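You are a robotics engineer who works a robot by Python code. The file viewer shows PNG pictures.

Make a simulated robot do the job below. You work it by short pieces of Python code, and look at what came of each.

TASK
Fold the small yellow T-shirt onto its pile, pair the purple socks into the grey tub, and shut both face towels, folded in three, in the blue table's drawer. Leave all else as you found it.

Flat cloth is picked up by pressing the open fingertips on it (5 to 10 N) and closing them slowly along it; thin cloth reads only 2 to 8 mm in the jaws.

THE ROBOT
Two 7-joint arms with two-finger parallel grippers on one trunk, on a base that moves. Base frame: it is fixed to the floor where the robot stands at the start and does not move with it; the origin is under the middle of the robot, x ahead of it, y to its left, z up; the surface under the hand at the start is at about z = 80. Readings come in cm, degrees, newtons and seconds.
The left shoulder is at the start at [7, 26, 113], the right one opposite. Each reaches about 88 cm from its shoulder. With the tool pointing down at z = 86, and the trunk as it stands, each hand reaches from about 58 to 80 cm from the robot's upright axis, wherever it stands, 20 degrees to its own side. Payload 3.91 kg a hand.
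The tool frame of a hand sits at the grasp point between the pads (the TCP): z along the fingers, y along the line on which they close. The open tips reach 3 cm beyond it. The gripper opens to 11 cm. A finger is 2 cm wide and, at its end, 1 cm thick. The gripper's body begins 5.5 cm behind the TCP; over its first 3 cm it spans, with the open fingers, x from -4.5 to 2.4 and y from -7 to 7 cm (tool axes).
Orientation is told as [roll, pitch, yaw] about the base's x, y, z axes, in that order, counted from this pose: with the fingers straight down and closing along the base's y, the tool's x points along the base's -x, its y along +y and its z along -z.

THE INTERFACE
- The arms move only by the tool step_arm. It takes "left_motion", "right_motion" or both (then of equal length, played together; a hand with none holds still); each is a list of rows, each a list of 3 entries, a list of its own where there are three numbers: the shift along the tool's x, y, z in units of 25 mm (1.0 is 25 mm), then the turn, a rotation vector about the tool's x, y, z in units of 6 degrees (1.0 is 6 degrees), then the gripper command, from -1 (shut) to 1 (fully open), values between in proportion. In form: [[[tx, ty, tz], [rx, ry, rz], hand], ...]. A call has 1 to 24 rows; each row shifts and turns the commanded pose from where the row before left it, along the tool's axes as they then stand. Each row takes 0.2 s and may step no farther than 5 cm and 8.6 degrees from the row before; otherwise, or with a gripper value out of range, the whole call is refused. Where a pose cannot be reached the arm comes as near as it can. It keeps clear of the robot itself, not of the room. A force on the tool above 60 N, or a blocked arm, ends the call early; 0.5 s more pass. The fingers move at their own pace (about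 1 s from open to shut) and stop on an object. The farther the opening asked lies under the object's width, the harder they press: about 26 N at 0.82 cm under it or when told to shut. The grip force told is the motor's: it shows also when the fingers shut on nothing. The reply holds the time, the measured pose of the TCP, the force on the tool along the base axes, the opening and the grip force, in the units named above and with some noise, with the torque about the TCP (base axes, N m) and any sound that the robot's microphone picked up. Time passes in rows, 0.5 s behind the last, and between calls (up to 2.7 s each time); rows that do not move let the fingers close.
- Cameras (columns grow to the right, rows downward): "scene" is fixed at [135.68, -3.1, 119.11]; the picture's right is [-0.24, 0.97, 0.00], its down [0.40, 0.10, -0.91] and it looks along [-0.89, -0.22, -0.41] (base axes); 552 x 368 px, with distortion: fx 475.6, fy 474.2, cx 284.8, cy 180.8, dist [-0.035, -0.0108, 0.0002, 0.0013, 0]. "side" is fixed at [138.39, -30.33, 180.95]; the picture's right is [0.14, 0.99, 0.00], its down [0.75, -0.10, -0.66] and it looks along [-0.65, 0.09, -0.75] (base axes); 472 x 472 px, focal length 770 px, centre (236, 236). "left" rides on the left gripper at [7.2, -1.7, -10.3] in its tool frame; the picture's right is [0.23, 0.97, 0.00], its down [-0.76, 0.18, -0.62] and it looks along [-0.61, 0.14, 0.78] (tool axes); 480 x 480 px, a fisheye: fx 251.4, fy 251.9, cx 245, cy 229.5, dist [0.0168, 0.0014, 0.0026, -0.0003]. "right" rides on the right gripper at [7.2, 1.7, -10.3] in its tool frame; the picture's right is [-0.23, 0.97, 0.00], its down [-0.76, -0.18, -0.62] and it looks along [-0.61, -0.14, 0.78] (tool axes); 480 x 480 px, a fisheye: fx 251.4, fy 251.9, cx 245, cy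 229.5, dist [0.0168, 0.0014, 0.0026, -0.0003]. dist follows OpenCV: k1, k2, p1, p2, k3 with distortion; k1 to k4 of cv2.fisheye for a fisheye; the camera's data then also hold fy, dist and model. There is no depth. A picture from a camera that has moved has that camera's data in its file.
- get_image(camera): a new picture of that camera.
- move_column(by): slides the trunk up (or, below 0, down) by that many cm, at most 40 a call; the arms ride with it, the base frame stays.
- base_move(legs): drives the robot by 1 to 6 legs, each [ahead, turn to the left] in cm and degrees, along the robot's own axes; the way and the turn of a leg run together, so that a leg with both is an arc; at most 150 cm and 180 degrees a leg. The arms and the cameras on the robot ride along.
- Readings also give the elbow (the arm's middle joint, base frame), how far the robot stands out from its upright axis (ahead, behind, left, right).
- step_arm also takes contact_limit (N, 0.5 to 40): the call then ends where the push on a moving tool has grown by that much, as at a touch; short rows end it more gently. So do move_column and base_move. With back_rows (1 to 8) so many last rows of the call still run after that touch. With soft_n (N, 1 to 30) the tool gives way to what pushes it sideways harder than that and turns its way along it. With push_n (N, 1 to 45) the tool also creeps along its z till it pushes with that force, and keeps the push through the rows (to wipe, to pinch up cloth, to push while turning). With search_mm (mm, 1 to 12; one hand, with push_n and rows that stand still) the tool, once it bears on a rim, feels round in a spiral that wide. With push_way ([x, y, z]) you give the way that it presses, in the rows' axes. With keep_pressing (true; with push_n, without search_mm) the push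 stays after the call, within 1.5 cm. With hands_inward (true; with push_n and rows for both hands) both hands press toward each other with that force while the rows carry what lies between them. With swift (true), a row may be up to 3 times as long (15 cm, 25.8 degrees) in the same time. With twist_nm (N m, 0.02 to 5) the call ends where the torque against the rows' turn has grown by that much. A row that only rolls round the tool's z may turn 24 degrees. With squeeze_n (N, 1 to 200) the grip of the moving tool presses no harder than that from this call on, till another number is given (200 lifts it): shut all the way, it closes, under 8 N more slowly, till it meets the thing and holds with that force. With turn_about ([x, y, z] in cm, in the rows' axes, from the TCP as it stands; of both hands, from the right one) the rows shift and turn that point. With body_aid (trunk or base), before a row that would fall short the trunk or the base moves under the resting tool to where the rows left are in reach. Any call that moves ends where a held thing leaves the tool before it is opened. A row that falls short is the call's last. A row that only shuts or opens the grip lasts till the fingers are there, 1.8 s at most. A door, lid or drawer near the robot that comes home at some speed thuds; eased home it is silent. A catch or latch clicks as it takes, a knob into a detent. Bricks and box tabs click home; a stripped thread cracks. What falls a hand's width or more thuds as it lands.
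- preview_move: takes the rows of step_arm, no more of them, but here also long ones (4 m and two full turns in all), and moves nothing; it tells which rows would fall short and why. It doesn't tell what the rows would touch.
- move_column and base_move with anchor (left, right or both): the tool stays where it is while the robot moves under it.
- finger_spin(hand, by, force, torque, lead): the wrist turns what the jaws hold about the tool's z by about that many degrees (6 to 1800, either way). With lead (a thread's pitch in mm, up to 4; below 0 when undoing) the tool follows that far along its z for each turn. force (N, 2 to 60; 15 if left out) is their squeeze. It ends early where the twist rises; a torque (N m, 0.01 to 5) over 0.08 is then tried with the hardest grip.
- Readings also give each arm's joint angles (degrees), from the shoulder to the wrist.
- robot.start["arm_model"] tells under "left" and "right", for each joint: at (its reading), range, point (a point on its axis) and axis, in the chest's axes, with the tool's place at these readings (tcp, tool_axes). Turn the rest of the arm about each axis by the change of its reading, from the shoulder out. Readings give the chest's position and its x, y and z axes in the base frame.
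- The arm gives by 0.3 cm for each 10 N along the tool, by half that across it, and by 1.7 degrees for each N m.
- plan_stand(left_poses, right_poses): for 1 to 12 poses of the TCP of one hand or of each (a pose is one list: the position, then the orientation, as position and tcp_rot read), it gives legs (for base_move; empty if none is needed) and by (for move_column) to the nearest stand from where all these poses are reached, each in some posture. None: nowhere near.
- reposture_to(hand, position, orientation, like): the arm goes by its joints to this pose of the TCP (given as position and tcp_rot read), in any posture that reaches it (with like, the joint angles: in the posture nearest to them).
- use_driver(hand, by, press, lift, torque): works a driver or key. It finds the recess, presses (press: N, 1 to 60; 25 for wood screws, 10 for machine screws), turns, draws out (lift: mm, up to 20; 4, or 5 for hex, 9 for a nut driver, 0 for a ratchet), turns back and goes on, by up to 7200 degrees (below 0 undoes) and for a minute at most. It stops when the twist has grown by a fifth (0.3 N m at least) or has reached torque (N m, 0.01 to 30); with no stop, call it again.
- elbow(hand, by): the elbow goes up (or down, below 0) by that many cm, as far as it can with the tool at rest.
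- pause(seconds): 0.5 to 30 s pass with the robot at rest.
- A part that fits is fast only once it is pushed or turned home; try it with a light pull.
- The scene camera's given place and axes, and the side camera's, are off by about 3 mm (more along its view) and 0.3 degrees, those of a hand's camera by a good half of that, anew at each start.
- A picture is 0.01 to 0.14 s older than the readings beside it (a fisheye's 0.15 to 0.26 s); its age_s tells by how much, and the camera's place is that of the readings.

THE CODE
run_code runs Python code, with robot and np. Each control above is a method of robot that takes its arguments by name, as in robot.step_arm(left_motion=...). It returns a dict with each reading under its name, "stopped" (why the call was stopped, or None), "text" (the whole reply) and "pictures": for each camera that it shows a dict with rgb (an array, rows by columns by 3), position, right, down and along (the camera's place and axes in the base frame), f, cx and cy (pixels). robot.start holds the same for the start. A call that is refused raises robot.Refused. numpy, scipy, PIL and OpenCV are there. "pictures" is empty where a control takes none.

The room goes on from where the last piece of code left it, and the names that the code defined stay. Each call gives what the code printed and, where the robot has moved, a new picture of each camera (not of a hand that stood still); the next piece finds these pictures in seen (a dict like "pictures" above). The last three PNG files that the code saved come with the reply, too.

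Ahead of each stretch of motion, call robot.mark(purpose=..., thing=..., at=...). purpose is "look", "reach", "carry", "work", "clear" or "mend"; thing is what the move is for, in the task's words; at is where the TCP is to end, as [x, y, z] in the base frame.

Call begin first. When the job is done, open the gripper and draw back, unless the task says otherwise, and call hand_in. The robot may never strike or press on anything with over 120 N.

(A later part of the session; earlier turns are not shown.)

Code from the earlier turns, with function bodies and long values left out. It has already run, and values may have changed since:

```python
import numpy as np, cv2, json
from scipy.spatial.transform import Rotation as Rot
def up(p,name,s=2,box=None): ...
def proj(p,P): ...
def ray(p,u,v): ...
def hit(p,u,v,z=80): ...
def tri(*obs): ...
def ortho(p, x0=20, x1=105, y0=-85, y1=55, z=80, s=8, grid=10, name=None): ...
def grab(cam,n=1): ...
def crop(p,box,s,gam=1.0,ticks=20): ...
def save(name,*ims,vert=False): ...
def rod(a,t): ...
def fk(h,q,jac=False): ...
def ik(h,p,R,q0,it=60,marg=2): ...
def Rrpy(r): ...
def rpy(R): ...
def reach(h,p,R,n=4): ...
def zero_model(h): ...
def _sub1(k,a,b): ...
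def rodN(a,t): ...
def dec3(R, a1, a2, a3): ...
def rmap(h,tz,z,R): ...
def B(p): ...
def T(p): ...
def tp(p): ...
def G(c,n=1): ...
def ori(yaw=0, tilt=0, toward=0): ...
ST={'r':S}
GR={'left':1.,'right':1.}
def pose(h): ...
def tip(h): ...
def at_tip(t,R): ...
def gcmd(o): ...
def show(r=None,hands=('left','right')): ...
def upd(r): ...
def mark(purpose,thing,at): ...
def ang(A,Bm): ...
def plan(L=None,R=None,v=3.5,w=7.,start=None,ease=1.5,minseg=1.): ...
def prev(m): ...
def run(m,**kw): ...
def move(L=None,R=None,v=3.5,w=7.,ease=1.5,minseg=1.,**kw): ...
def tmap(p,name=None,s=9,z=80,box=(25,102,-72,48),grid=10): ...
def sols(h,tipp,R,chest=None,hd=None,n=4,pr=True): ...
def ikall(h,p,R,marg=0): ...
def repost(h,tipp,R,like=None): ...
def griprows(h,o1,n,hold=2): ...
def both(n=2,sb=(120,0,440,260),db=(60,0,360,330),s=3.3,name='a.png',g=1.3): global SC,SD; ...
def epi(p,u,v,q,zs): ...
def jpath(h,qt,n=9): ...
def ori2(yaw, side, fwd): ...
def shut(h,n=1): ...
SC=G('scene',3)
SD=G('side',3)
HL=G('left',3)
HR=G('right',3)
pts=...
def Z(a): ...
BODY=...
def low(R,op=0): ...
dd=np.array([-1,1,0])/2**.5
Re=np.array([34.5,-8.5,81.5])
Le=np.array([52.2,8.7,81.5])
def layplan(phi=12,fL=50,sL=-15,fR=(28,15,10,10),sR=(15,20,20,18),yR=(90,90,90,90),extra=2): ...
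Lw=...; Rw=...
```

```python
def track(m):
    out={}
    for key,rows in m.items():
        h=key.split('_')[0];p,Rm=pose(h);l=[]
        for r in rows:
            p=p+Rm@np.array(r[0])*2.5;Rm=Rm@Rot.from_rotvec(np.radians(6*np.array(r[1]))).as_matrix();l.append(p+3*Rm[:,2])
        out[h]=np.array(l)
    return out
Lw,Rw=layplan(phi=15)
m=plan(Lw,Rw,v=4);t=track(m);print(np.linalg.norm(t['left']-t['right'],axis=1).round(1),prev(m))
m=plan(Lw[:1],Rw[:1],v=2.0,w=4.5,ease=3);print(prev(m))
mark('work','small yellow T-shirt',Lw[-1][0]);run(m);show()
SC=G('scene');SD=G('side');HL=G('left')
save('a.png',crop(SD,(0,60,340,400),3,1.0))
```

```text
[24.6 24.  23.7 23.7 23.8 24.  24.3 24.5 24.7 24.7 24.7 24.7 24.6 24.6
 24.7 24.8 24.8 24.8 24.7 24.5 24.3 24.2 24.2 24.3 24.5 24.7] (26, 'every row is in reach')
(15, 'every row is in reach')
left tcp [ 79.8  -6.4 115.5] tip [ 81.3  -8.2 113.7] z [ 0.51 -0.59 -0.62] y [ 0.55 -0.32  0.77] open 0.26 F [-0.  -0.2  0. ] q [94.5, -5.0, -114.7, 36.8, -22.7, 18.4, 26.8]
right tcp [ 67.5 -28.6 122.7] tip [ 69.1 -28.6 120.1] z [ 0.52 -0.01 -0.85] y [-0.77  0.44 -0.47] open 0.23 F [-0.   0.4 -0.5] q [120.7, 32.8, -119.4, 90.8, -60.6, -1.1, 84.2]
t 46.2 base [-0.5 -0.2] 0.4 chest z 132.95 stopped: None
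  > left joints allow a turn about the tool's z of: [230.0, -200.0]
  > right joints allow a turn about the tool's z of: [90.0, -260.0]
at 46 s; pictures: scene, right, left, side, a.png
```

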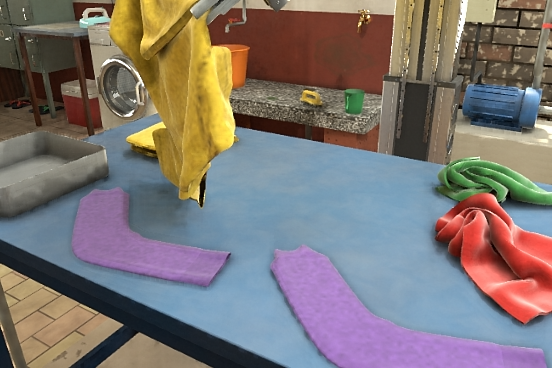

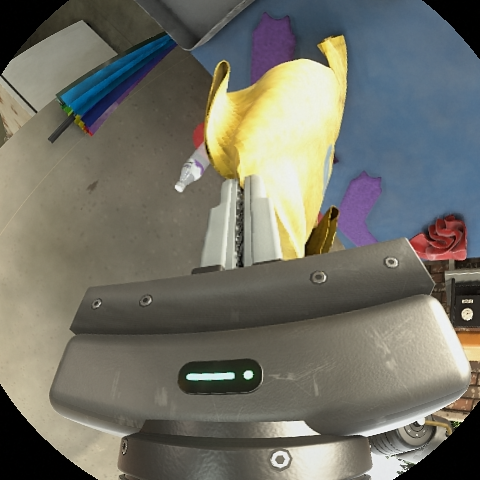

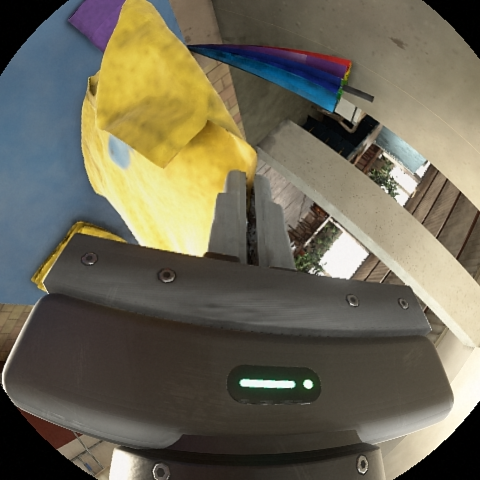

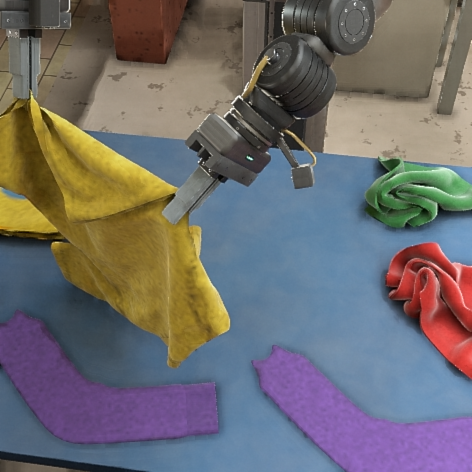

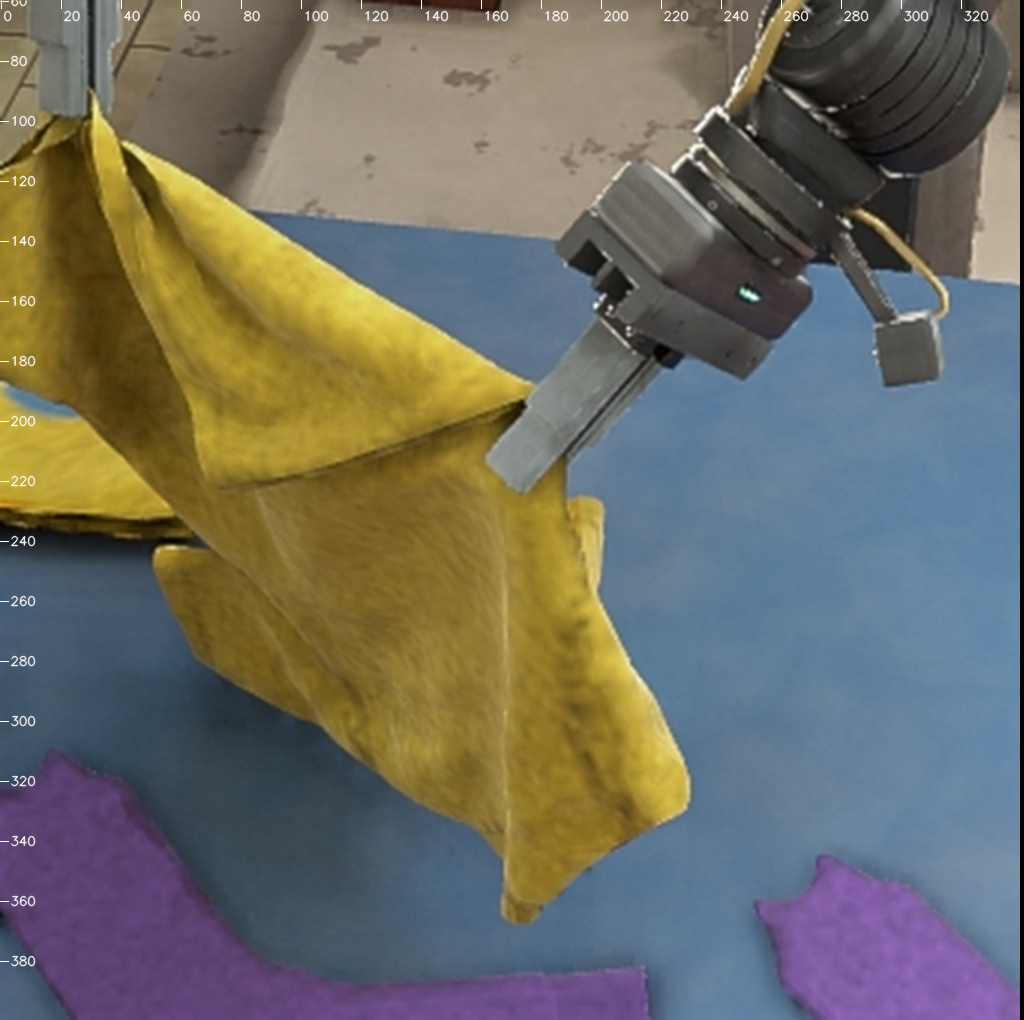

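```python
m=plan(Lw[1:],Rw[1:],v=3.6);print(prev(m))
run(m);show()
SC=G('scene');SD=G('side',2);HL=G('left');HR=G('right')
save('a.png',tmap(SD,s=14,box=(25,85,-38,28),grid=5))
```

```text
(17, 'every row is in reach')
left tcp [51.3 10.4 84.2] tip [52.1  8.7 81.8] z [ 0.27 -0.55 -0.79] y [ 0.73 -0.42  0.54] open 0.26 F [ 0.1 -0.4  0.1] q [71.2, 29.2, -122.4, 92.8, -9.8, -12.7, 14.8]
right tcp [33.8 -9.  84.2] tip [34.6 -8.5 81.4] z [ 0.3   0.18 -0.94] y [-0.85  0.49 -0.18] open 0.23 F [0.  0.3 0.3] q [70.0, 12.6, -125.8, 119.8, -52.8, -55.6, 125.6]
t 52.2 base [-0.5 -0.2] 0.4 chest z 133.01 stopped: None
  > left joints allow a turn about the tool's z of: [200.0, -220.0]
  > right joints allow a turn about the tool's z of: [50.0, -300.0]
at 52 s; pictures: scene, right, left, side, a.png
```

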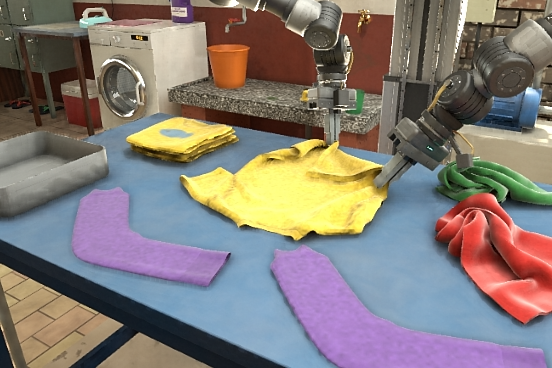

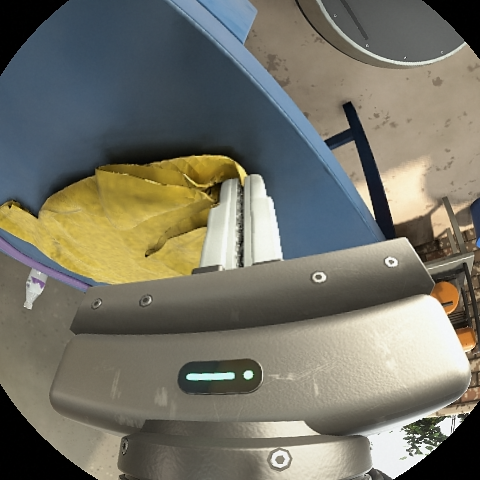

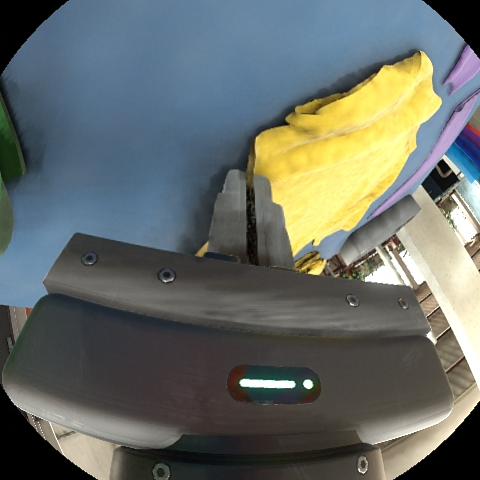

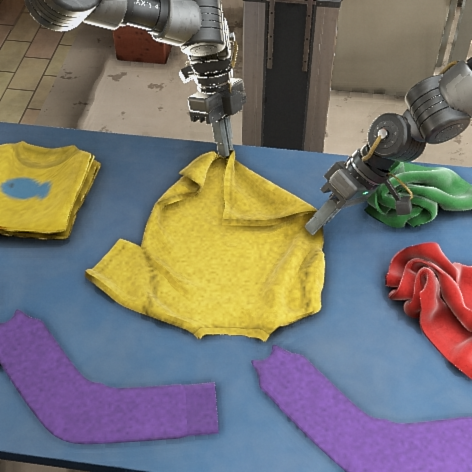

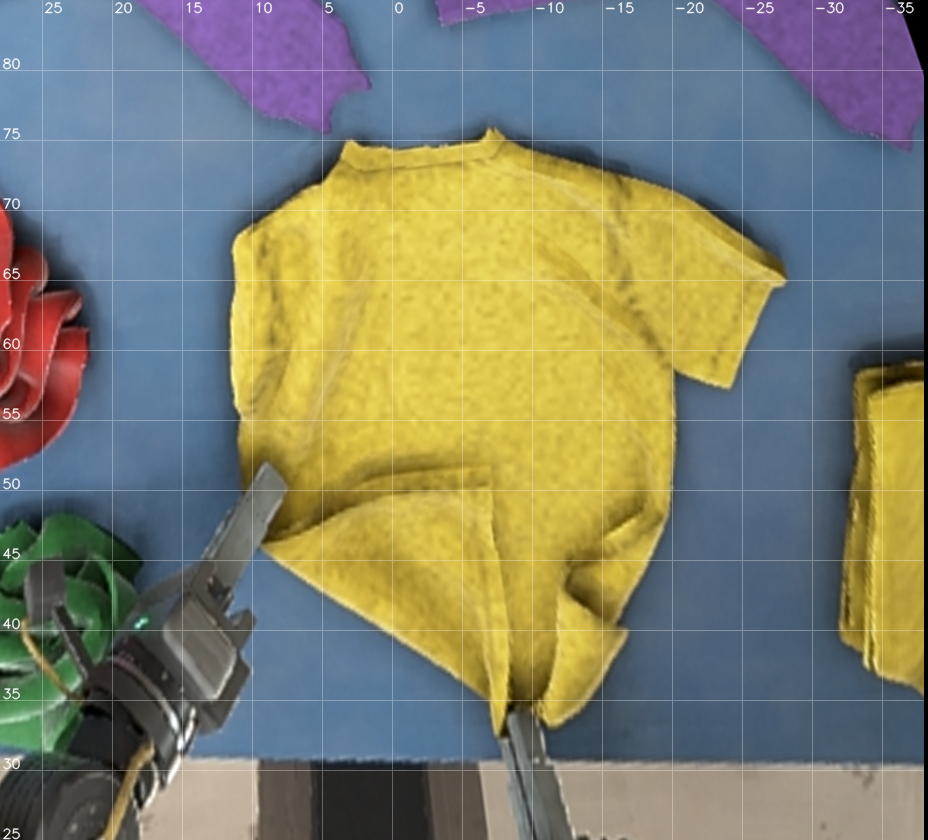

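```python
SC=G('scene',3);SD=G('side',3);HL=G('left',2);HR=G('right',2)
save('a.png',crop(SC,(240,125,400,245),8,2.0))
save('b.png',crop(SD,(135,135,345,290),6.3,1.6))
save('c.png',crop(HR,(80,130,290,290),3.5,1.2),crop(HL,(230,40,450,240),3.2,2.2))
```

```text
at 53 s; pictures: a.png, b.png, c.png
```

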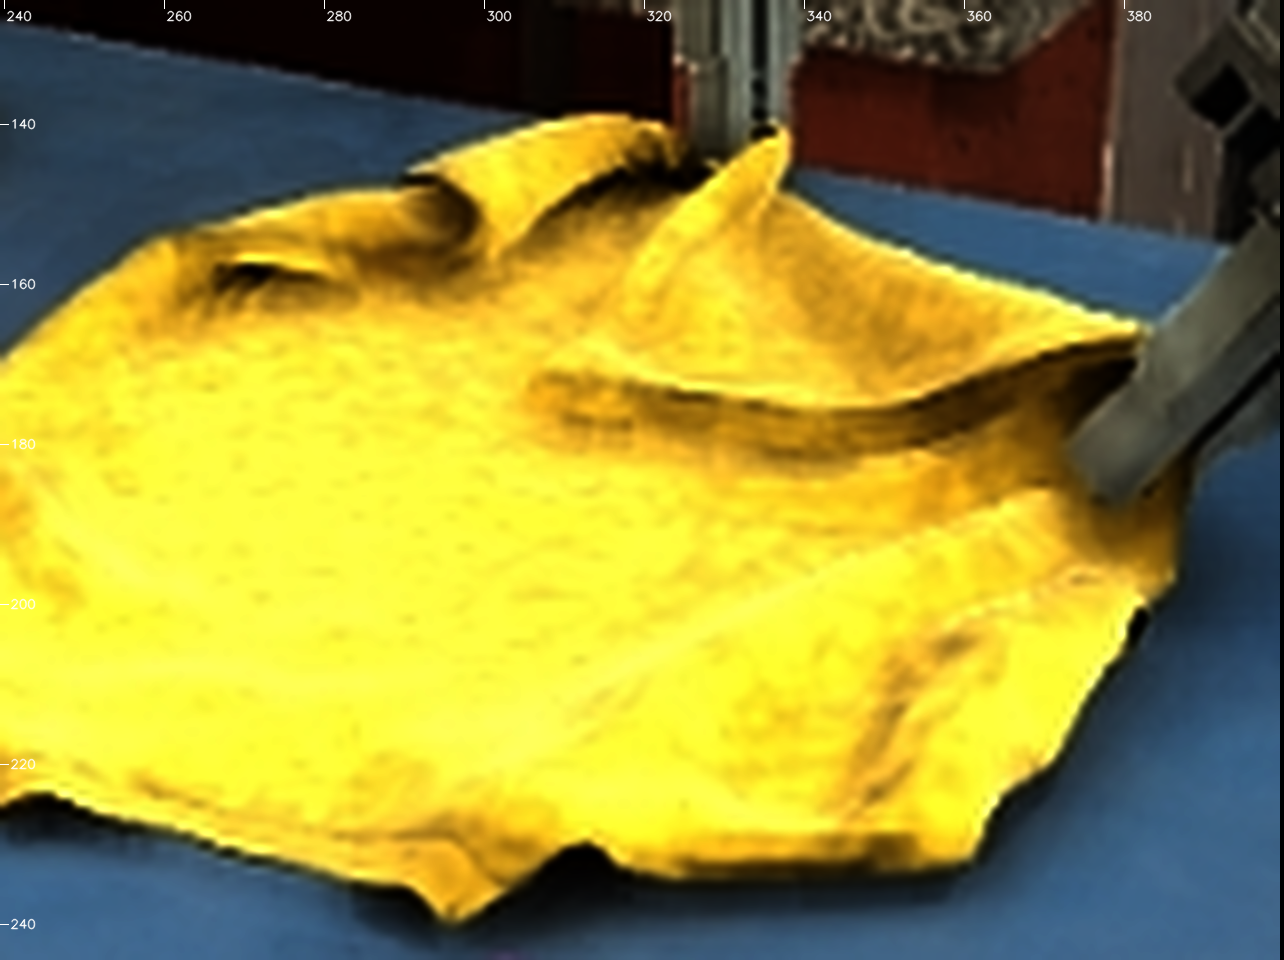

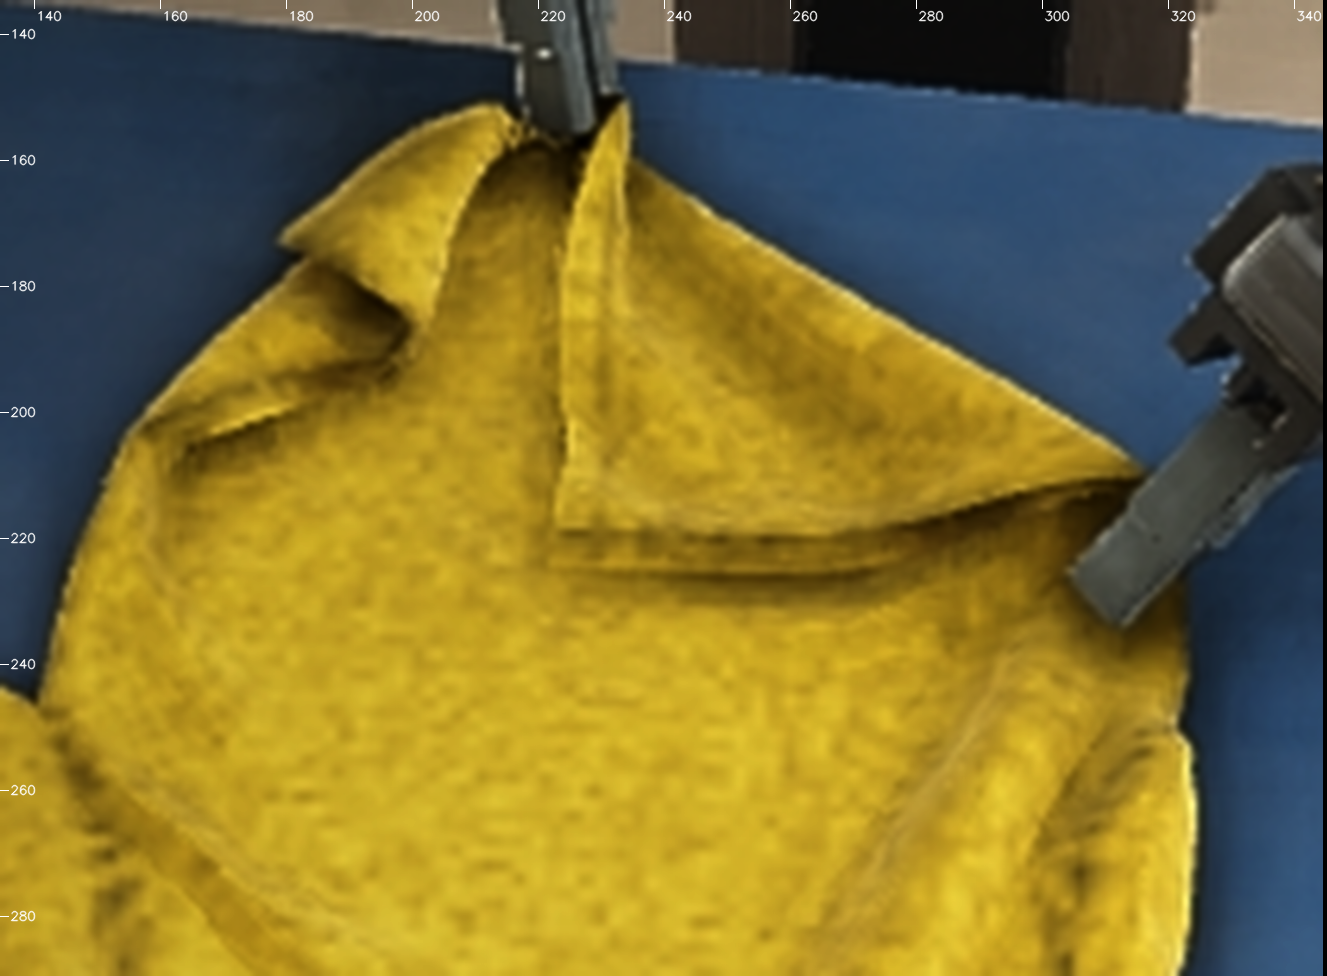

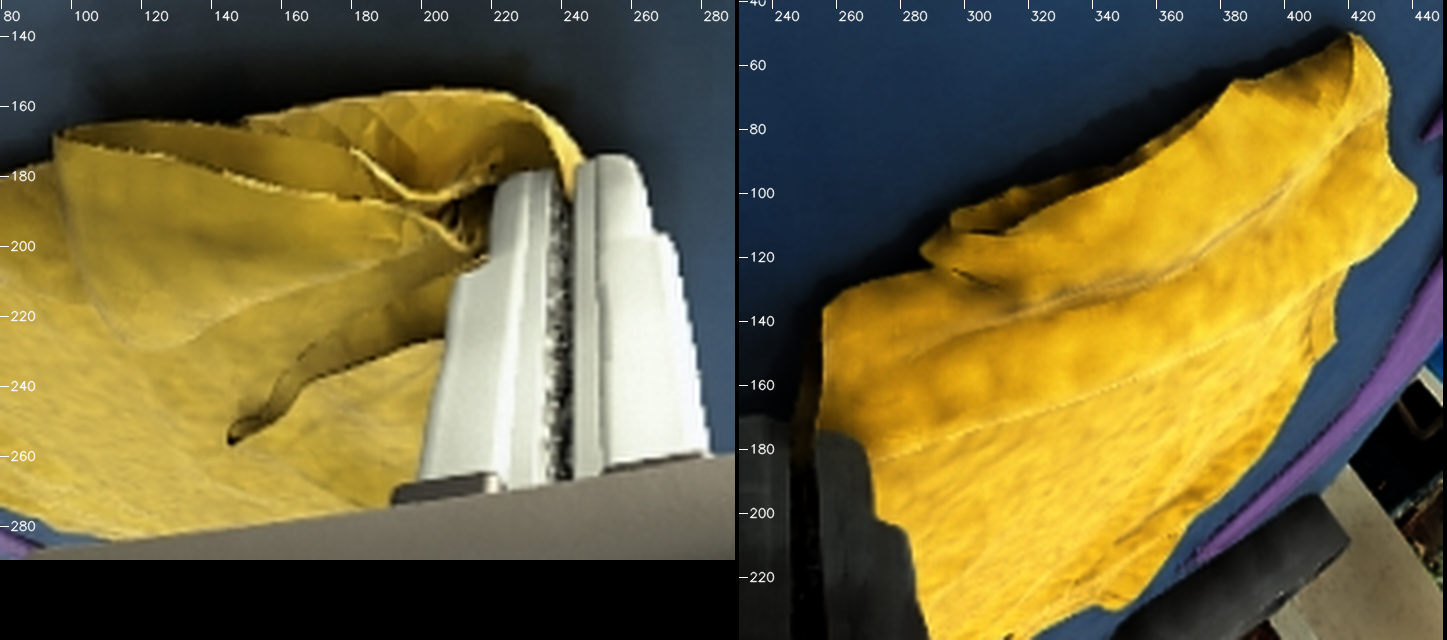

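```python
print('C2',tri((SD,223,218.5),(SC,307,171),(HR,145,256)))
print('seam',tri((SD,262,219.5),(SC,342,175.5)))
print('C1',tri((SD,179,172.5),(SC,290,147),(HR,96,168)),tri((SD,201,186),(SC,300,157),(HR,118,228)))
print('neck',[hit(SD,u,v,80.5).round(1) for u,v in[(198,339),(265,340)]])
for y in(90,45,225):sols('right',[51,-6,80.8],ori(y),n=3)
for y in(0,-45,135):sols('right',[33.5,9,85],ori(y),n=4)
for y in(0,-45,135):sols('right',[33.5,1,81],ori(y),n=4)
sols('left',[52,2,82],ori(180,25,90));sols('left',[52,9,86],ori(180,20,-90))
```

```text
C2 (array([51.38, -6.71, 81.17]), array([0.09, 0.19, 0.11]))
seam (array([50.14,  0.29, 80.93]), array([0.39, 0.39]))
C1 (array([ 41.18, -16.23,  81.39]), array([0.25, 0.19, 0.09])) (array([ 45.43, -11.64,  82.01]), array([0.48, 0.85, 0.61]))
neck [array([76.3, -7.1, 80.5]), array([75.1,  3.2, 80.5])]
right [51, -6, 80.8] [ 0.  0. 90.] n 70
    [  78    2 -121   73  -56   -3   75] mg 24 elbow [ 44. -24. 124.]
    [  21   -9  -23   80    1 -102  -66] mg 12 elbow [ 23. -19.  99.]
    [  25   -7  -38   75   48 -104  -99] mg 11 elbow [ 25. -19. 100.]
right [51, -6, 80.8] [ 0.  0. 45.] n 70
    [  78    2 -121   73  -56   -3  120] mg 24 elbow [ 44. -24. 124.]
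    [  21   -9  -23   80    1 -102  -21] mg 12 elbow [ 23. -19.  99.]
    [  25   -7  -38   75   48 -104  -54] mg 11 elbow [ 25. -19. 100.]
right [51, -6, 80.8] [   0.    0. -135.] n 65
    [  78    2 -121   73  -56   -3  -60] mg 24 elbow [ 44. -24. 124.]
    [  21   -9  -23   80    1 -102  159] mg 12 elbow [ 23. -19.  99.]
    [  25   -7  -38   75   48 -104  126] mg 11 elbow [ 25. -19. 100.]
right [33.5, 9, 85] [0. 0. 0.] n 21
    [  71  -16 -108   88  -77  -18 -165] mg 7 elbow [ 40. -13. 120.]
    [  10  -14  -50   96   -2 -113   54] mg 1 elbow [ 15. -15.  98.]
right [33.5, 9, 85] [  0.   0. -45.] n 21
    [  71  -16 -108   88  -77  -18 -120] mg 7 elbow [ 40. -13. 120.]
    [  10  -14  -50   96   -2 -113   99] mg 1 elbow [ 15. -15.  98.]
right [33.5, 9, 85] [  0.   0. 135.] n 21
    [  71  -16 -108   88  -77  -18   60] mg 7 elbow [ 40. -13. 120.]
    [  10  -14  -50   96   -2 -113  -81] mg 1 elbow [ 15. -15.  98.]
right [33.5, 1, 81] [0. 0. 0.] n 36
    [  81  -13 -131  100  -52  -15 -159] mg 10 elbow [ 43. -15. 125.]
    [   5   -4  -46  103    1 -109   45] mg 5 elbow [ 13. -21.  96.]
    [  -1  -17  -21  100  -49 -112   69] mg 2 elbow [  9. -14.  97.]
    [  18    1  -72  100   52 -113   21] mg 2 elbow [ 20. -24.  97.]
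right [33.5, 1, 81] [  0.   0. -45.] n 37
    [  72   -7 -119   98  -66  -21 -120] mg 16 elbow [ 42. -19. 120.]
    [   5   -4  -46  103    1 -109   90] mg 5 elbow [ 13. -21.  96.]
    [  -1  -17  -21  100  -49 -112  114] mg 2 elbow [  9. -14.  97.]
    [  18    1  -72  100   52 -113   66] mg 2 elbow [ 20. -24.  97.]
right [33.5, 1, 81] [  0.   0. 135.] n 37
    [  72   -7 -119   98  -66  -21   60] mg 16 elbow [ 42. -19. 120.]
    [   5   -4  -46  103    1 -109  -90] mg 5 elbow [ 13. -21.  96.]
    [  -1  -17  -21  100  -49 -112  -66] mg 2 elbow [  9. -14.  97.]
    [  18    1  -72  100   52 -113 -114] mg 2 elbow [ 20. -24.  97.]
left [52, 2, 82] [-25.   0. 180.] n 43
    [  37  -15  -54   53   18 -107 -150] mg 7 elbow [ 30.  14. 106.]
    [  37  -16  -38   51  -28 -107 -114] mg 6 elbow [ 31.  14. 106.]
left [52, 9, 86] [ 20.   0. 180.] n 40
    [  78   22 -111   87  -46   -1  -27] mg 36 elbow [ 42.  38. 124.]
    [ 55  21 -65  80 -78 -21 -45] mg 6 elbow [ 37.  37. 113.]
    [  20  -14   -5   89   26 -109  165] mg 5 elbow [ 22.  17. 100.]
    [  20  -22   13   90  -16 -109 -171] mg 1 elbow [ 22.  13. 101.]
at 53 s; pictures: none, as the robot has not moved
```

```python
def release(h,o):
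    return run({h+'_motion':griprows(h,o,1,0)})
mark('clear','small yellow T-shirt',pose('right')[0]+[0,0,7])
release('right',3.0)
C2=np.array([51.4,-6.7,81.2]);Rc=ori(218);din=-Rc[:,1];print(din)
cg=C2+din*1.2
p,Rm=pose('right')
mark('reach','small yellow T-shirt',[cg[0],cg[1],83.8])
m=plan(R=[(p-Rm[:,2]*5+[-.5,0,1],None,3.0),(at_tip([41,-9,91],ori(125)),ori(125),4.6),(at_tip([cg[0],cg[1],85.5],Rc),Rc,4.6)],v=3,w=8.2);print(prev(m))
run(m);show(hands=['right'])
SC=G('scene');SD=G('side',2);HR=G('right',2)
save('a.png',tmap(SD,s=14,box=(25,85,-38,28),grid=5));save('b.png',crop(HR,(100,40,380,300),4,1.5))
print(proj(HR,C2))
```

```text
[-0.61566148  0.78801075 -0.        ]
(23, 'every row is in reach')
right tcp [50.6 -5.8 88.6] tip [50.6 -5.8 85.6] z [-0.  0. -1.] y [ 0.62 -0.79 -0.  ] open 4.63 F [-0.3  0.2 -0.1] q [87.2, 0.5, -127.2, 82.4, -52.7, 1.8, -44.5]
t 58.4 base [-0.5 -0.2] 0.4 chest z 132.99 stopped: None
  > right joints allow a turn about the tool's z of: [230.0, -140.0]
[[259.70063871 157.08098501]]
at 58 s; pictures: scene, right, side, a.png, b.png
```

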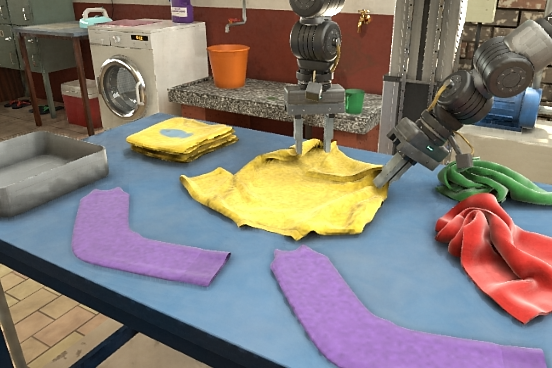

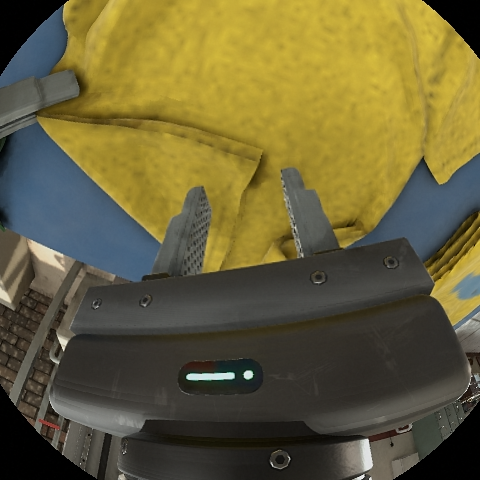

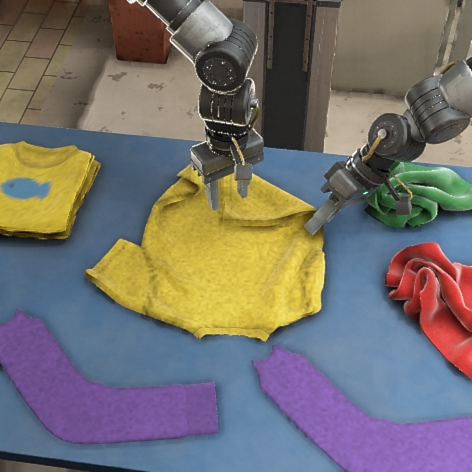

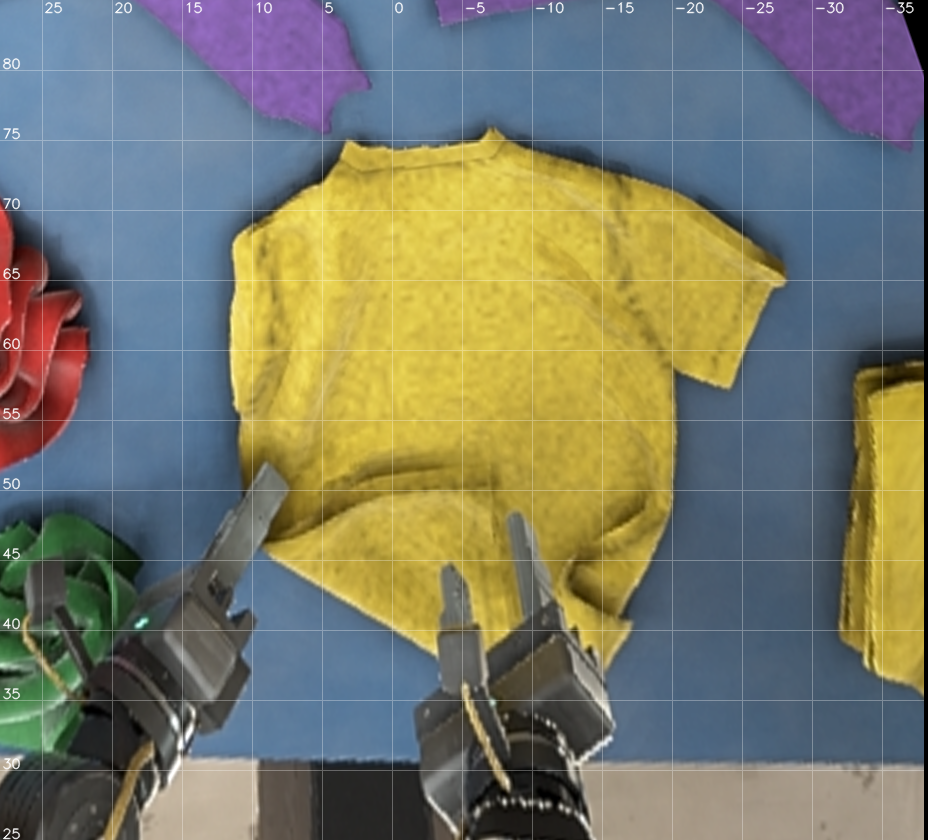

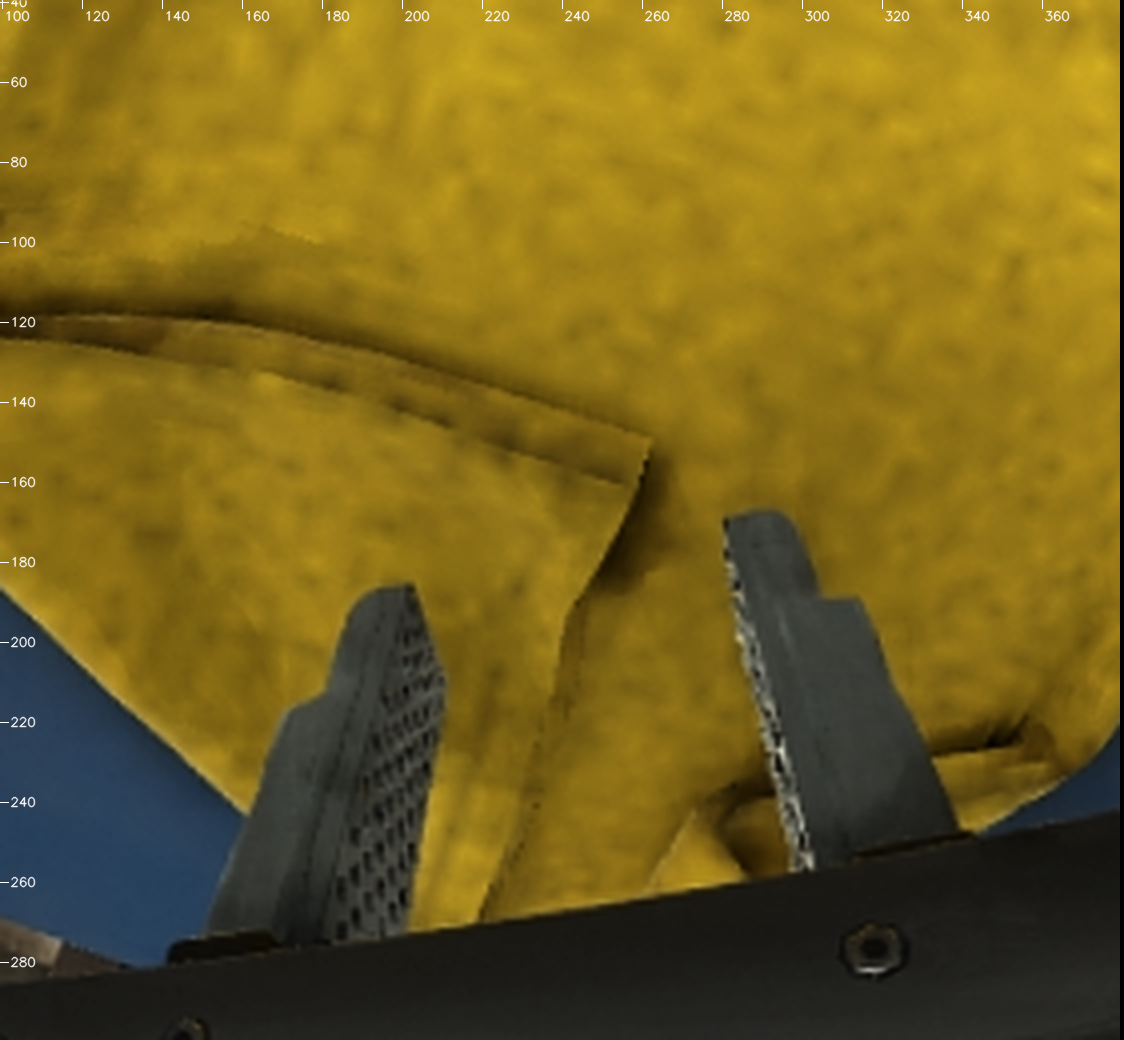

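```python
Cc=hit(HR,260,155,81.0);print(Cc)
cg=Cc+din*1.25;cg[2]=80.8
m=plan(R=[(at_tip(cg+[0,0,1.2],Rc),Rc),(at_tip(cg,Rc),Rc)],v=1.5,minseg=2);run(m);show(hands=['right'])
HR=G('right',2);SC=G('scene',2);save('b.png',crop(HR,(120,80,360,290),4,1.5));save('a.png',crop(SC,(260,125,400,215),8,2.0))
```

```text
[51.49566326 -6.689185   81.        ]
right tcp [50.8 -5.7 83.8] tip [50.8 -5.7 80.8] z [ 0.  0. -1.] y [ 0.61 -0.79  0.  ] open 4.63 F [-0.2  0.4  0.2] q [79.2, 0.3, -124.3, 74.0, -54.1, -1.6, -51.2]
t 60.1 base [-0.5 -0.2] 0.4 chest z 132.97 stopped: None
  > right joints allow a turn about the tool's z of: [240.0, -130.0]
at 60 s; pictures: scene, right, side, b.png, a.png
```

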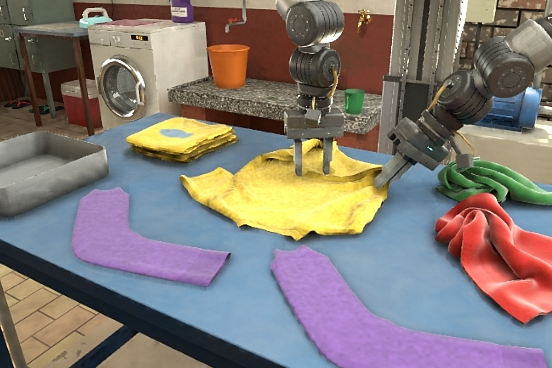

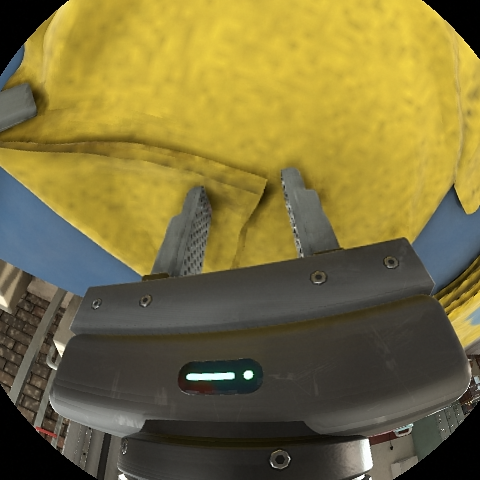

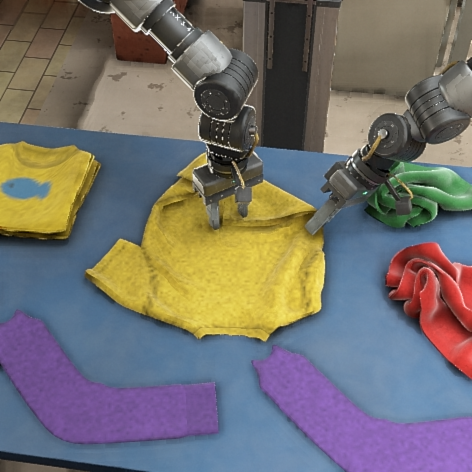

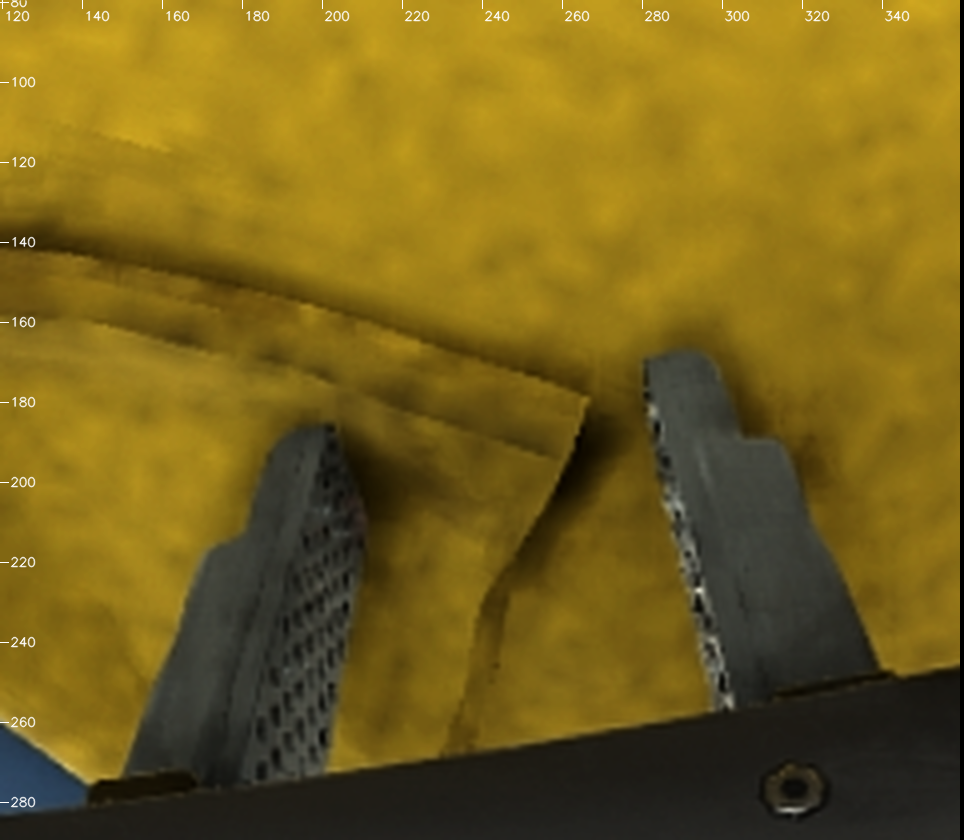

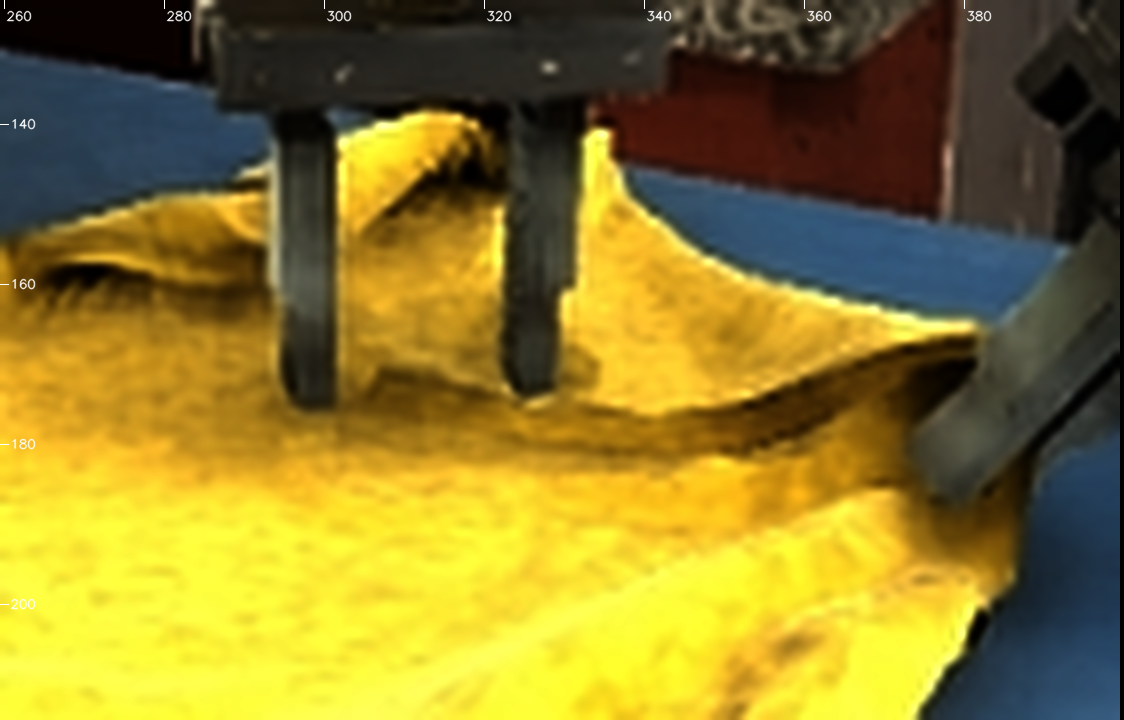

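```python
def down(h,d,lim,step=0.1):
    Rm=pose(h)[1];v=Rm.T@np.array([0,0,-step]);n=int(round(d/step))
    return run({h+'_motion':[[(v/2.5).tolist(),[0,0,0],GR[h]]]*n},contact_limit=lim)
print(tri((HR,266,179),(SC,305,178.5)),hit(HR,266,179,80.5))
down('right',0.5,1.5);show(hands=['right'])
HR=G('right',1);save('b.png',crop(HR,(120,80,360,290),4,1.5))
```

```text
(array([51.36, -7.  , 79.33]), array([0.04, 0.04])) [51.86578626 -6.70002594 80.5       ]
STOPPED stopped in row 5 (right hand): the force on the tool changed by as much as was asked; the commanded pose now lies on the row's line, as far along as the tool got
right tcp [50.8 -5.7 83.5] tip [50.8 -5.7 80.5] z [ 0.  0. -1.] y [ 0.61 -0.79 -0.  ] open 4.63 F [0.  0.  1.1] q [78.9, 0.2, -124.5, 73.6, -53.8, -1.6, -51.4]
t 61.6 base [-0.5 -0.2] 0.4 chest z 132.98 stopped: stopped in row 5 (right hand): the force on the tool changed by as much as was asked; the commanded pose now lies on the row's line, as far along as the tool got
  > right joints allow a turn about the tool's z of: [240.0, -130.0]
  > stopped in row 5 (right hand): the force on the tool changed by as much as was asked; the commanded pose now lies on the row's line, as far along as the tool got
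at 62 s; pictures: scene, right, side, b.png
```

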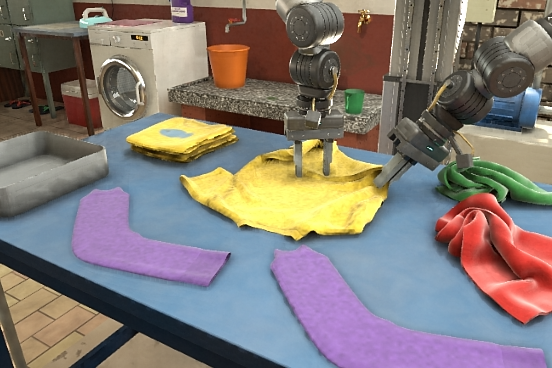

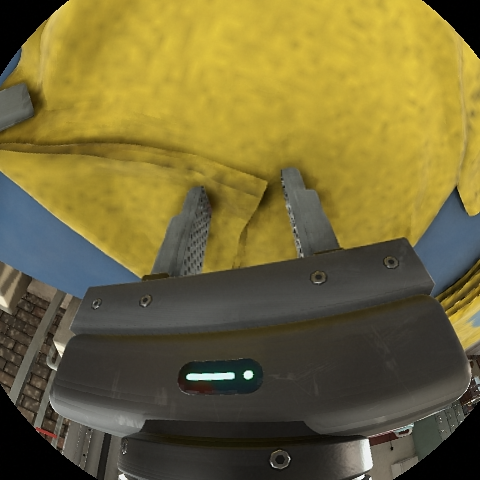

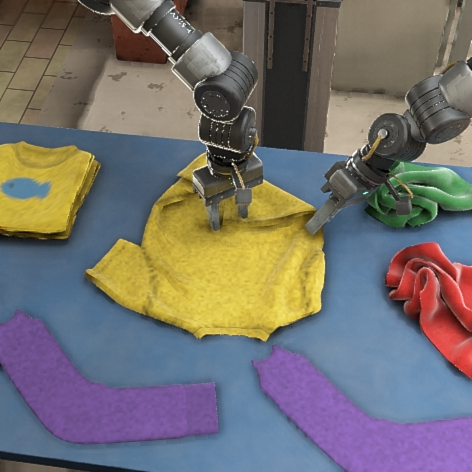

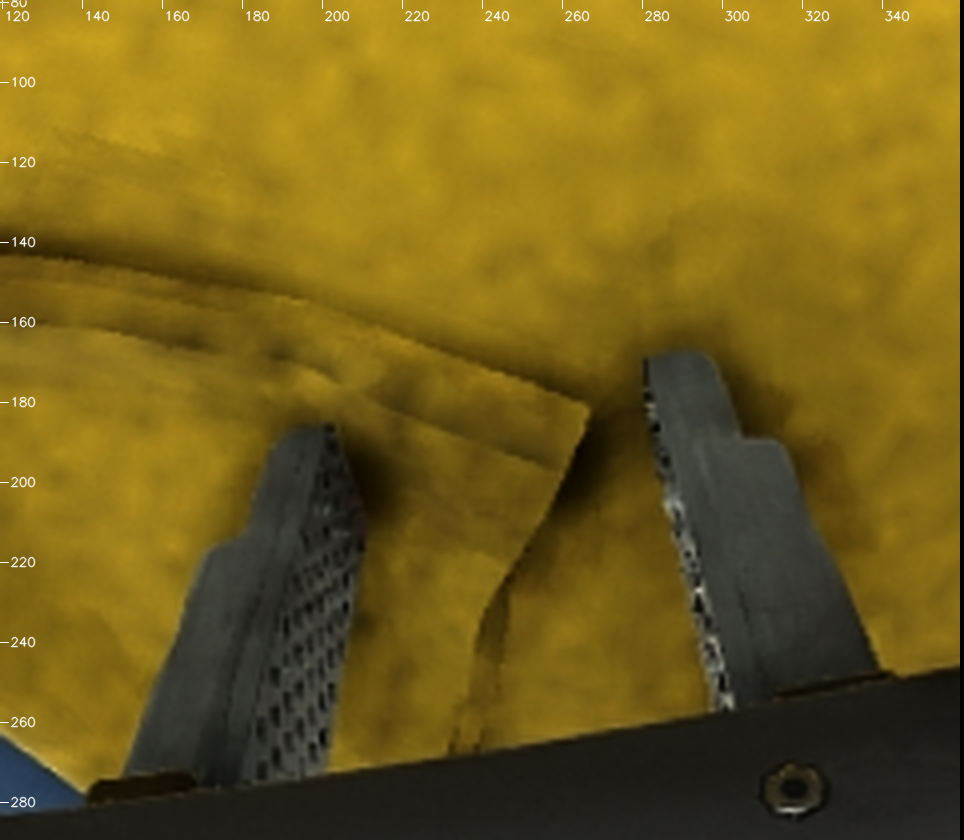

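```python
def pinch_rows(h,dirv,frac=1.0,n=8,sink=0.0,hold=2):
    # dirv: horizontal direction toward the finger that stays put
    Rm=pose(h)[1];o=ST['r'][h+'_opening'];sh=np.asarray(dirv,float)*(o-0.4)/2*frac
    g=np.linspace(GR[h],-1,n+1)[1:];rows=[]
    for i in range(n+hold):
        d=(sh/n if 1<=i<=n else np.zeros(3))+(np.array([0,0,-sink]) if i==0 else 0)
        rows.append([(Rm.T@d/2.5).tolist(),[0,0,0],float(g[min(i,n-1)])])
    return rows
mark('work','small yellow T-shirt',[33.5,2,84])
run({'right_motion':pinch_rows('right',din,0.9,sink=0.08)});show(hands=['right'])
HRa=G('right',1)
p,Rm=pose('right')
move(R=[(p+[-1.8,1.8,3.5],None)],v=2);show(hands=['right'])
HR=G('right',1);SC=G('scene',2);save('b.png',crop(HRa,(140,80,340,290),3.5,1.5),crop(HR,(140,80,340,290),3.5,1.5));save('a.png',crop(SC,(260,115,400,215),8,2.0))
```

```text
right tcp [49.6 -4.3 83.4] tip [49.6 -4.3 80.4] z [ 0. -0. -1.] y [ 0.61 -0.79  0.  ] open 0.52 F [ 0.8 -0.9  3.4] q [78.4, -1.3, -123.9, 74.4, -54.7, -3.0, -49.2]
t 64.0 base [-0.5 -0.2] 0.4 chest z 132.98 stopped: None
  > right joints allow a turn about the tool's z of: [240.0, -130.0]
right tcp [47.9 -2.4 86.9] tip [47.9 -2.4 83.9] z [ 0.  0. -1.] y [ 0.61 -0.79  0.  ] open 0.52 F [-0.1 -0.1  0.1] q [81.6, -1.9, -120.8, 81.3, -58.7, -4.2, -43.2]
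t 65.3 base [-0.5 -0.2] 0.4 chest z 132.98 stopped: None
  > right joints allow a turn about the tool's z of: [230.0, -140.0]
at 65 s; pictures: scene, right, side, b.png, a.png
```

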